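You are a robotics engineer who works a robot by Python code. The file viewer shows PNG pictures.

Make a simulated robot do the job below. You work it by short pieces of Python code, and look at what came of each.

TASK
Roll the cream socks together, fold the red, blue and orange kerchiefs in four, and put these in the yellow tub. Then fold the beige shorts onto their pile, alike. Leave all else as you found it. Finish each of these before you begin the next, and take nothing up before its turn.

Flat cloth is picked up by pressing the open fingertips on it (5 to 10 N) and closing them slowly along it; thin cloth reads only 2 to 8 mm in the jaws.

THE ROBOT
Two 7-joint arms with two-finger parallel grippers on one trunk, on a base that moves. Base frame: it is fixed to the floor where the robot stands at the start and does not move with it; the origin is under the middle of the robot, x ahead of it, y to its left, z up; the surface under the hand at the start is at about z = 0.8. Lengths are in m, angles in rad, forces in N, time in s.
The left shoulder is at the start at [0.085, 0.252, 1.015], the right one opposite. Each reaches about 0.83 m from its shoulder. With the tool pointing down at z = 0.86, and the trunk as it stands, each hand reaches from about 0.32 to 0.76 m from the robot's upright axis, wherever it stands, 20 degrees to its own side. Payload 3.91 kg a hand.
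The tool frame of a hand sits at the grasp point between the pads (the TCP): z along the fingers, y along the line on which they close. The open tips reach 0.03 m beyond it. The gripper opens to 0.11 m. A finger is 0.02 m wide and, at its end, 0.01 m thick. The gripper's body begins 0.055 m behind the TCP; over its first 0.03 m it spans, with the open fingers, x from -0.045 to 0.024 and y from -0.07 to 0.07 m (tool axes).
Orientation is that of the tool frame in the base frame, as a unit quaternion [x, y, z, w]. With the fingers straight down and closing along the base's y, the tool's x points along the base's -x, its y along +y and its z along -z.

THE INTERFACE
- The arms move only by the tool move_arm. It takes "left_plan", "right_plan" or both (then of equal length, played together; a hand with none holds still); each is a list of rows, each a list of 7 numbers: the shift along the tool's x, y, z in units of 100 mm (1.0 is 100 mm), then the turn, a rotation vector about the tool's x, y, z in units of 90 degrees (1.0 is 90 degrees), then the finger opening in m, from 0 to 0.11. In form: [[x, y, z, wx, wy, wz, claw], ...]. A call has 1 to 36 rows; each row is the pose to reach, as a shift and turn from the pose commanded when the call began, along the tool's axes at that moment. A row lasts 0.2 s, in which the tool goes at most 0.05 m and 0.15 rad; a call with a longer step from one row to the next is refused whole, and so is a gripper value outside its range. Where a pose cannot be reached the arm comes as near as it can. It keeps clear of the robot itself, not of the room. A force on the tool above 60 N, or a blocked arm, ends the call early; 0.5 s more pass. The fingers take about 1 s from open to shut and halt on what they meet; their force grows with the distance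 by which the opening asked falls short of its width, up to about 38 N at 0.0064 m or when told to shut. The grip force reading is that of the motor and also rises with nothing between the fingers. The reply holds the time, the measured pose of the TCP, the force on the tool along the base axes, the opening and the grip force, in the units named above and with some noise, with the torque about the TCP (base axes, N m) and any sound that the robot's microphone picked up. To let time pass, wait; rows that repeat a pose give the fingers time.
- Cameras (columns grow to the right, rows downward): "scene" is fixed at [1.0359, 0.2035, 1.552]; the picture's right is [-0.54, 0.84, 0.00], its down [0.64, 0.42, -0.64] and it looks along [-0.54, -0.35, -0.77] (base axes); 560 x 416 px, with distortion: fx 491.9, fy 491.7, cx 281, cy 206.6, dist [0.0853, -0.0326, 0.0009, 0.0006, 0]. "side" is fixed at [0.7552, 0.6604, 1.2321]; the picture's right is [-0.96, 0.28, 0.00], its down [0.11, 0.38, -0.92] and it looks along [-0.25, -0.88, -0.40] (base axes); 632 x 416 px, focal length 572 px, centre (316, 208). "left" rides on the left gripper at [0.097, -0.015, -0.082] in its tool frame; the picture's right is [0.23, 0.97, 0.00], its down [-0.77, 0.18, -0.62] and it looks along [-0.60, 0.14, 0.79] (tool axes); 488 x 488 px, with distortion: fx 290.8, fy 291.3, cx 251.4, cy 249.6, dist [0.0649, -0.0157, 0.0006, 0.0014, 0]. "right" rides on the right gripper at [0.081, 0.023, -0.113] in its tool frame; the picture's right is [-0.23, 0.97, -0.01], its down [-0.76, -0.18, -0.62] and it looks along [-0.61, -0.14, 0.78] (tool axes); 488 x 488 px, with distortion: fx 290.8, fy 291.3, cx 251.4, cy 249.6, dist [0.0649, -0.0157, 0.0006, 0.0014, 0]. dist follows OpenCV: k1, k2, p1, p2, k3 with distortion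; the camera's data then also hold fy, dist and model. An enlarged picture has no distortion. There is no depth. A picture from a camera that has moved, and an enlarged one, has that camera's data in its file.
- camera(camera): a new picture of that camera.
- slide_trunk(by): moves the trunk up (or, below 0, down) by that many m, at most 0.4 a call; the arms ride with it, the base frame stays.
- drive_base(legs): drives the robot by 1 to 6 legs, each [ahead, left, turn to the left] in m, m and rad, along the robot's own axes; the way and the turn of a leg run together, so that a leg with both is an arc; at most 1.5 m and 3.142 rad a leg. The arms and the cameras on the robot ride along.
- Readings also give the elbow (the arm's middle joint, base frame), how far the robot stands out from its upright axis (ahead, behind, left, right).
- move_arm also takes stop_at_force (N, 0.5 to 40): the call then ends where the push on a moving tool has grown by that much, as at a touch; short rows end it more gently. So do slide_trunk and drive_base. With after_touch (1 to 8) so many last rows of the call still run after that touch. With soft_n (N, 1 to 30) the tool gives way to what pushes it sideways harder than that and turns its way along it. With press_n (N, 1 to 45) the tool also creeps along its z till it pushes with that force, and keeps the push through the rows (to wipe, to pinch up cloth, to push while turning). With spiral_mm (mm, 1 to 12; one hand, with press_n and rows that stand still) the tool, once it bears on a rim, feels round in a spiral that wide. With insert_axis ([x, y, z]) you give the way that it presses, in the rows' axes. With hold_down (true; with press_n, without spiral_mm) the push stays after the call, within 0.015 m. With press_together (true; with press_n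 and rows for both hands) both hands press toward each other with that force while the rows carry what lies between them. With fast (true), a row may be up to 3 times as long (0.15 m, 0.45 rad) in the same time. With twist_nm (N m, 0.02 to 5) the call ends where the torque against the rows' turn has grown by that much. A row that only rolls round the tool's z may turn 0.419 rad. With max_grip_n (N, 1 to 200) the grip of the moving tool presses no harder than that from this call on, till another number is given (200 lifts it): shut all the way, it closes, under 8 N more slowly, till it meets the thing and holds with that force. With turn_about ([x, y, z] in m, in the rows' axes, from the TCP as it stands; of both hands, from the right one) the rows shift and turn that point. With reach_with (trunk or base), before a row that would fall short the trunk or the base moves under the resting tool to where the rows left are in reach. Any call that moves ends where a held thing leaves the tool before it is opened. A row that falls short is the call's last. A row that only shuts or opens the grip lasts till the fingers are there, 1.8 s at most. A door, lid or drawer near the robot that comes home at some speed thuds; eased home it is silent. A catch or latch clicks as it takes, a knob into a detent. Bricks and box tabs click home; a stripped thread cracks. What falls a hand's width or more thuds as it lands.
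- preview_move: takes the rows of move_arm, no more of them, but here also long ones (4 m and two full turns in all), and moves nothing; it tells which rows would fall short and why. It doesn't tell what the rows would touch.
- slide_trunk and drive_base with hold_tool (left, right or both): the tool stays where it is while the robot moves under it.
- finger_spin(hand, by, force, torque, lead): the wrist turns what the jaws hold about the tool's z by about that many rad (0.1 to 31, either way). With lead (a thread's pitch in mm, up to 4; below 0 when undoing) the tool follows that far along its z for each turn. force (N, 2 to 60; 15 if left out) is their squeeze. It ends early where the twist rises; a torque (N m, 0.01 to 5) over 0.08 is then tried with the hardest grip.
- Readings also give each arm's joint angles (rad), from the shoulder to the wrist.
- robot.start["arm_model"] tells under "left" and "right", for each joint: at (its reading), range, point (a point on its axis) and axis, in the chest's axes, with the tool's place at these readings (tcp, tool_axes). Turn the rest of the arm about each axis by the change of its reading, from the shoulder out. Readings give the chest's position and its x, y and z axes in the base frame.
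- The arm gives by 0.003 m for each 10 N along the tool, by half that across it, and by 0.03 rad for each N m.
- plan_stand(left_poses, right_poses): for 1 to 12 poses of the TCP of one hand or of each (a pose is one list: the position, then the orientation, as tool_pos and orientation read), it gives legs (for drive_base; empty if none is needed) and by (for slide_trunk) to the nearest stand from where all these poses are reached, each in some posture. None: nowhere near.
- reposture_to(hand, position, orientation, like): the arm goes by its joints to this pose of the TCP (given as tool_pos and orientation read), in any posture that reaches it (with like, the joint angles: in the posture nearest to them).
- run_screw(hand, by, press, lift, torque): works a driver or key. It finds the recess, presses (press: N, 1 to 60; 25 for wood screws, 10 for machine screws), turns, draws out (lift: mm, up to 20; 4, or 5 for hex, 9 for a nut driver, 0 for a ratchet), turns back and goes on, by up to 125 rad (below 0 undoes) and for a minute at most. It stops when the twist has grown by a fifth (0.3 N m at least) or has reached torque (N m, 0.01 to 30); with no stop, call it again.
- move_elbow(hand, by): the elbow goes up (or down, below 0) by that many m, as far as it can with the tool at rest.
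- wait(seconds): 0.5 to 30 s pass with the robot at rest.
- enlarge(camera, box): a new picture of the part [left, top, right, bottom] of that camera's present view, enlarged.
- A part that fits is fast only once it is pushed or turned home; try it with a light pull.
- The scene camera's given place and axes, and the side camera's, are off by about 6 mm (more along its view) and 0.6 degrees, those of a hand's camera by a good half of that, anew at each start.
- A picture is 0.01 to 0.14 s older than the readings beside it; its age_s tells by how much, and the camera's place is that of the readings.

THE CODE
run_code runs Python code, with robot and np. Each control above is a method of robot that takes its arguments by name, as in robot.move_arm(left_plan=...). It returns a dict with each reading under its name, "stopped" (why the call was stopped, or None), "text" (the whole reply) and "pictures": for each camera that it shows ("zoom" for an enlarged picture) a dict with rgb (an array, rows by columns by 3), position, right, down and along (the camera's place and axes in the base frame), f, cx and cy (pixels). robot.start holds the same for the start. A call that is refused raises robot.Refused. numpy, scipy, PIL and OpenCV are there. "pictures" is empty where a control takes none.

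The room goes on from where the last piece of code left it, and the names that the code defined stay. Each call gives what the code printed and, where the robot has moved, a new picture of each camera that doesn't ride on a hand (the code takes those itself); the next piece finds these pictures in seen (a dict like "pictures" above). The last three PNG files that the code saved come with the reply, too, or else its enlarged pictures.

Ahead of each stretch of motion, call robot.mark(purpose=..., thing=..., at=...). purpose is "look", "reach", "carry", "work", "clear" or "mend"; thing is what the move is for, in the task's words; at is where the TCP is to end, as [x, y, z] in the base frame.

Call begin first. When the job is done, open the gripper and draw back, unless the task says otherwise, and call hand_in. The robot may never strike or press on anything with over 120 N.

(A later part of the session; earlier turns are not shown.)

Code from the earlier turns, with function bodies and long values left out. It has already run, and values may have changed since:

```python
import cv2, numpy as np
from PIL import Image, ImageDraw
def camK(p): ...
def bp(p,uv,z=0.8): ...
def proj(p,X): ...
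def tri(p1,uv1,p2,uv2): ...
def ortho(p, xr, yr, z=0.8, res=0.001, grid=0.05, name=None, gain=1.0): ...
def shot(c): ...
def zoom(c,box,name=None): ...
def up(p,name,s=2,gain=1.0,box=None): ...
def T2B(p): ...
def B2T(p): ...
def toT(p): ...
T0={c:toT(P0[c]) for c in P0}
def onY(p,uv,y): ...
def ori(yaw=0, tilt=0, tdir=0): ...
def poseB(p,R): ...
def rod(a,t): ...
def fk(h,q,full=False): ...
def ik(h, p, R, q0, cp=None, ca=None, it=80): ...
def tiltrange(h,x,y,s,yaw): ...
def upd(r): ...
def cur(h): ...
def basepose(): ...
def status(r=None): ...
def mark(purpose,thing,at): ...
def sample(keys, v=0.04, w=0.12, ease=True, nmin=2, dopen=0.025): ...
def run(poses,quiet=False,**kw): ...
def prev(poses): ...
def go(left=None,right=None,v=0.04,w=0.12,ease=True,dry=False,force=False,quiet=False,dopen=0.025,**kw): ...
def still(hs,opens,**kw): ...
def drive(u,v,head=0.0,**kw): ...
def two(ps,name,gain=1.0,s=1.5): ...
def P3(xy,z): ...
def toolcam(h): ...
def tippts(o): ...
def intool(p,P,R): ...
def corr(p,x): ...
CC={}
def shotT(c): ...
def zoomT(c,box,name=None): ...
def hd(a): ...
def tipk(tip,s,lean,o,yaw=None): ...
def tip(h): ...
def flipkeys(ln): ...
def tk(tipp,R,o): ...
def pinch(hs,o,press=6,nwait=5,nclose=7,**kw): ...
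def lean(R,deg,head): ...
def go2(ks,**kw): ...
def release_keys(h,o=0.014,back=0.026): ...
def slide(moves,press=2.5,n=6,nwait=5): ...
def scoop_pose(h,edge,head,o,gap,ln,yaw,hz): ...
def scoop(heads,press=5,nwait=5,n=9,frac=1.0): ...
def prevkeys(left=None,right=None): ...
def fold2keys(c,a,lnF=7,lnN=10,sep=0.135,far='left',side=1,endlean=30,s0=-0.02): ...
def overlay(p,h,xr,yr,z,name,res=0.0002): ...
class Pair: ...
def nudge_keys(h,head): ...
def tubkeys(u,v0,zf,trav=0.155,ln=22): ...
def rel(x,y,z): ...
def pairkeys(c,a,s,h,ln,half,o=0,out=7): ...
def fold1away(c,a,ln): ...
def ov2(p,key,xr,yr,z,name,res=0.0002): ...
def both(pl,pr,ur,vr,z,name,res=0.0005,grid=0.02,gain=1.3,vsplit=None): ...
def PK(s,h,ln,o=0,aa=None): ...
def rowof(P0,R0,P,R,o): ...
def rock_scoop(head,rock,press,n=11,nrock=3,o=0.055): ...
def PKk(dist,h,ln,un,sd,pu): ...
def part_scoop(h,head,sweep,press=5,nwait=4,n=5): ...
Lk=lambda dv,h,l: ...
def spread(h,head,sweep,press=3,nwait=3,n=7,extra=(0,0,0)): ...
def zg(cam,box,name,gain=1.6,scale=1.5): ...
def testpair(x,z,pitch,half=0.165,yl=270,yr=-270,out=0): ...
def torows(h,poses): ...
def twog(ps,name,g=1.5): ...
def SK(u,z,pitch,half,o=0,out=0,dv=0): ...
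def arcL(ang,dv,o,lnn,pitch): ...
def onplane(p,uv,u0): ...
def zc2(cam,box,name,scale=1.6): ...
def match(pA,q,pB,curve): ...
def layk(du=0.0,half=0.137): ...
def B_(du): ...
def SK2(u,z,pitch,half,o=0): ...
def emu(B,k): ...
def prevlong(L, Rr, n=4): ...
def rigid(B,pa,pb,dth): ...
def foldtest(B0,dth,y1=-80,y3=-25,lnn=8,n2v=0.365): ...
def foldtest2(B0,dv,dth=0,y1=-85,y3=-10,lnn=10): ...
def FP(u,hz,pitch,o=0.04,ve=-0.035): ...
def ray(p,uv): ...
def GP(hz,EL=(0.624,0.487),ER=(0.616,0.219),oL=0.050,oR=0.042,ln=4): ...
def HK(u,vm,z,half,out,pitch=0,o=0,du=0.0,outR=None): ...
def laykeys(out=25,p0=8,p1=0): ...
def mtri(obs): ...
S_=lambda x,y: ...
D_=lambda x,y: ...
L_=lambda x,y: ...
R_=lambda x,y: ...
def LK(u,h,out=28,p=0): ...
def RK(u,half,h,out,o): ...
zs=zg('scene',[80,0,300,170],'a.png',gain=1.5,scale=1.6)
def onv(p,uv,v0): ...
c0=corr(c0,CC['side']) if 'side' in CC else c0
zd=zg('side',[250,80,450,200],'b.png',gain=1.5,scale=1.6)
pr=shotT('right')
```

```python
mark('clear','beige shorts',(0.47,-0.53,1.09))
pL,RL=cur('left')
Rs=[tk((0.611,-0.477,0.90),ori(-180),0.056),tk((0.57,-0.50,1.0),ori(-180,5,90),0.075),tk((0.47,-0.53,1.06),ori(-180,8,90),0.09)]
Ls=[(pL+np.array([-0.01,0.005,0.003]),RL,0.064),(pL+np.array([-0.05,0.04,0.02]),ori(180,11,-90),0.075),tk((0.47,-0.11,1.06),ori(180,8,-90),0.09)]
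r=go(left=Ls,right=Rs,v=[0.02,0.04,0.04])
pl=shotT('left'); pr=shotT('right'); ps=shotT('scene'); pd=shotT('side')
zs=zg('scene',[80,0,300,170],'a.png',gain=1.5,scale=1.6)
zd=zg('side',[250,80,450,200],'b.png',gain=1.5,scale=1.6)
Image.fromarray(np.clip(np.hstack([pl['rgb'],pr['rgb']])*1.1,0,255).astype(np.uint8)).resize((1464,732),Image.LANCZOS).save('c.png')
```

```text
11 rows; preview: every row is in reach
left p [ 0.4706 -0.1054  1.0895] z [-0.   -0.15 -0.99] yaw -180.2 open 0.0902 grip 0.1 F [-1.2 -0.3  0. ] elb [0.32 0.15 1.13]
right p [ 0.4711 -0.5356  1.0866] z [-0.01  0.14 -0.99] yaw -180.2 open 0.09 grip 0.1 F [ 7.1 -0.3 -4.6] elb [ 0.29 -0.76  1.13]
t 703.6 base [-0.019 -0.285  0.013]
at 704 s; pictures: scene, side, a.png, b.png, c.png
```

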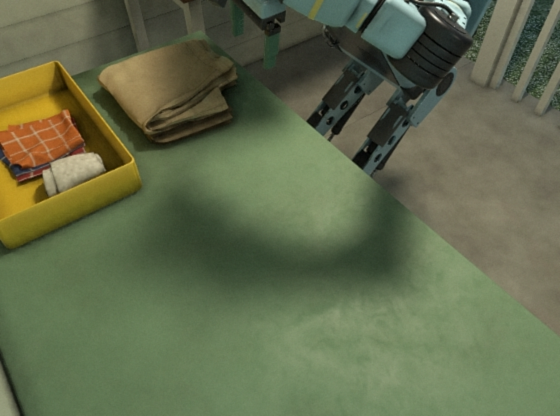

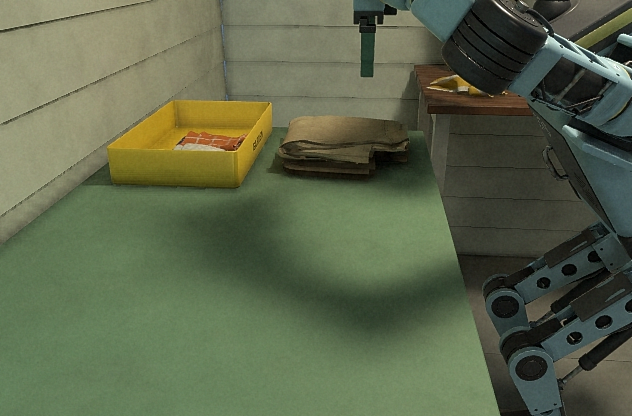

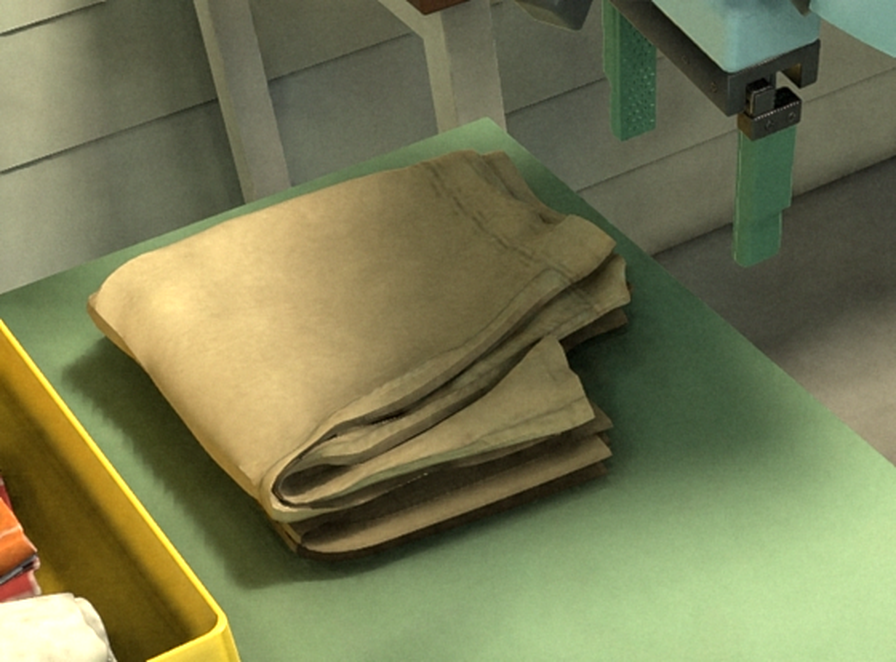

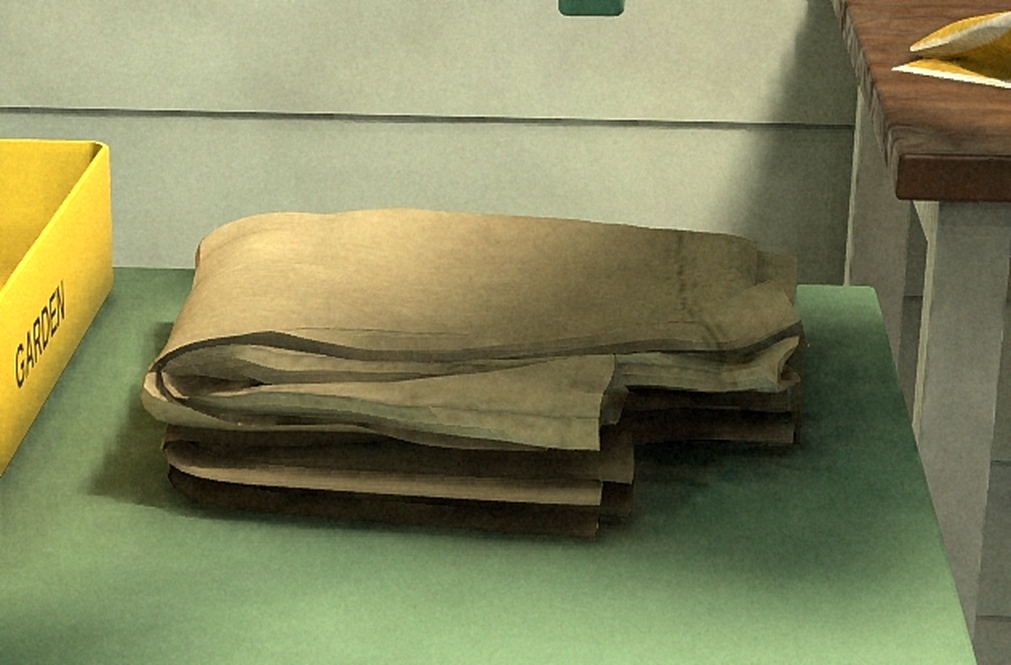

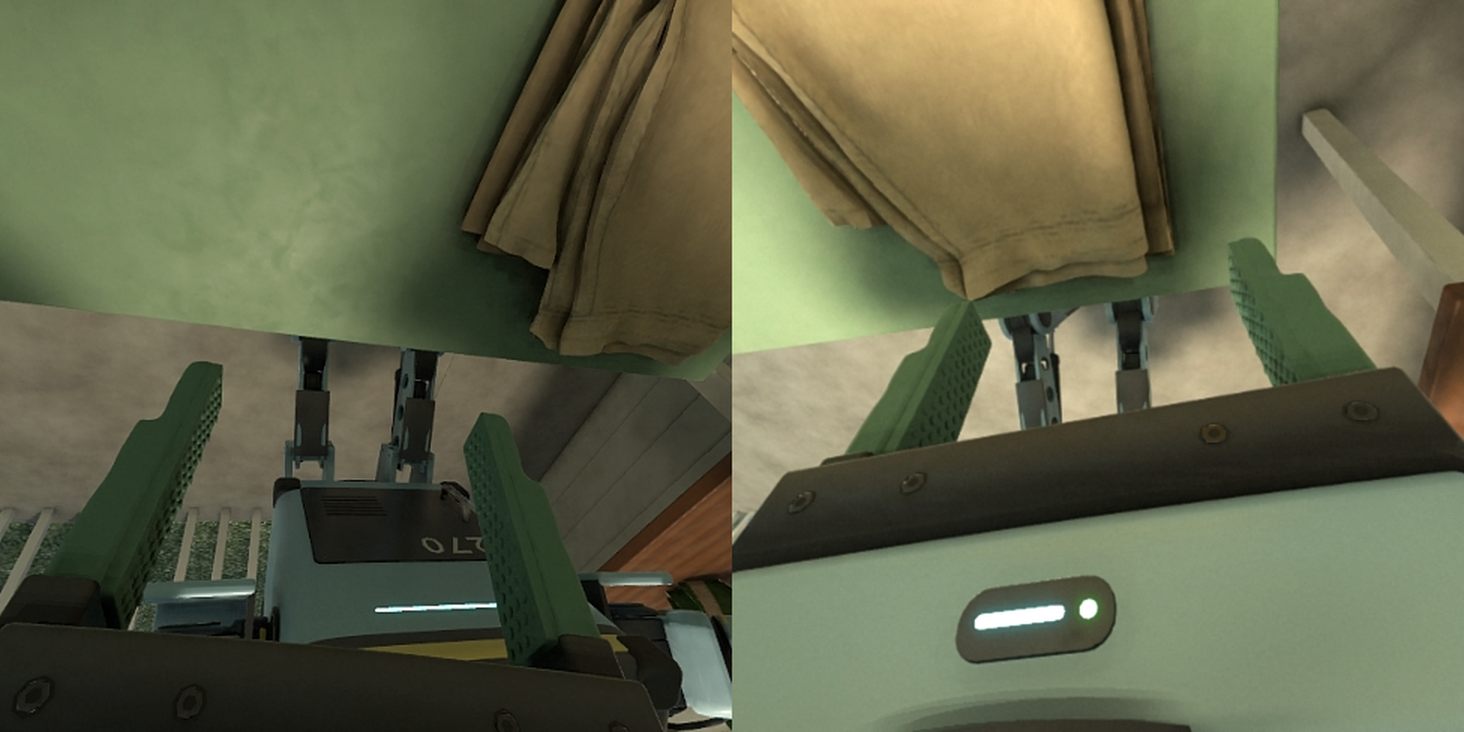

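```python
Image.fromarray(np.vstack([T0['side']['rgb'],pd['rgb']])).resize((948,1248),Image.LANCZOS).save('a.png')
Image.fromarray(np.vstack([T0['scene']['rgb'],ps['rgb']])).resize((840,1248),Image.LANCZOS).save('b.png')
```

```text
at 704 s; pictures: a.png, b.png
```

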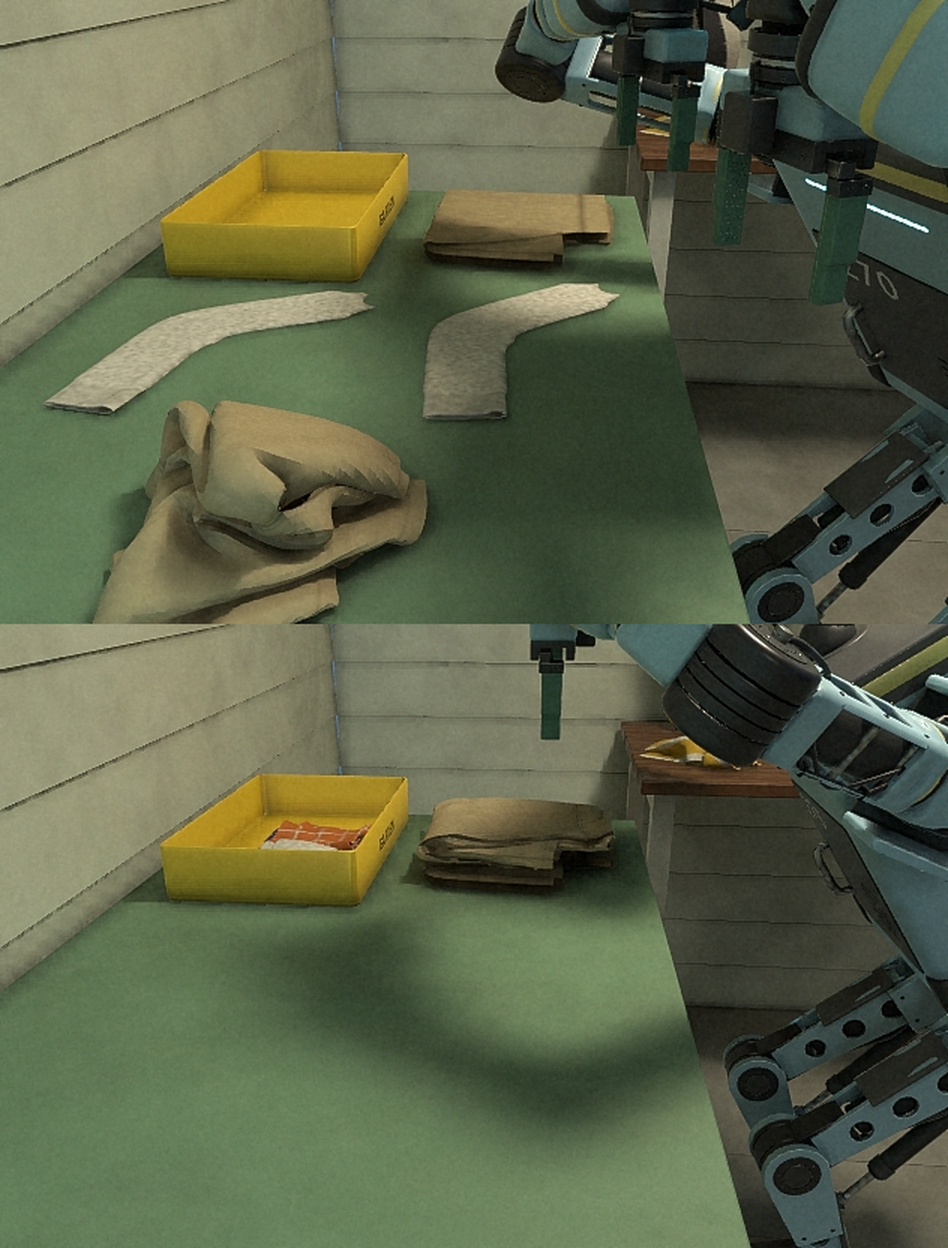

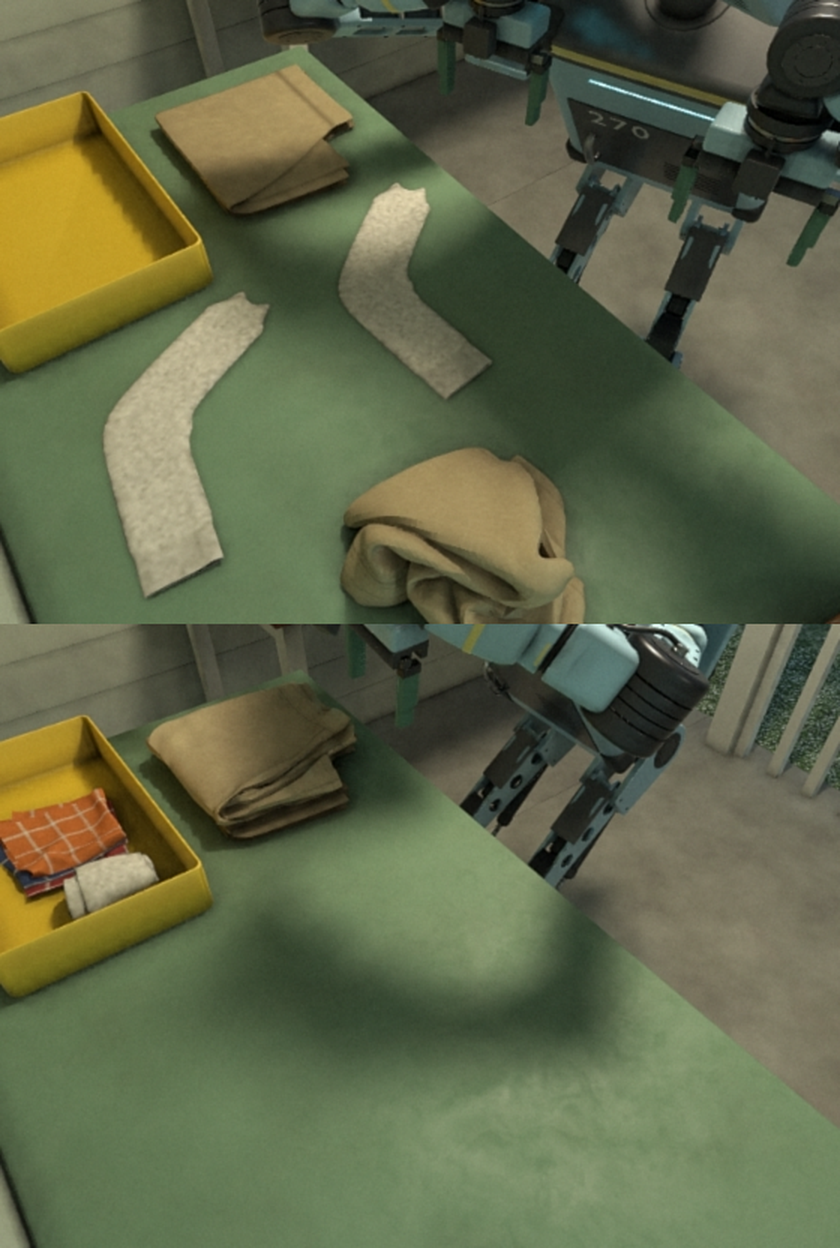

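Request:
hand_in()

```text
Handed in.
```

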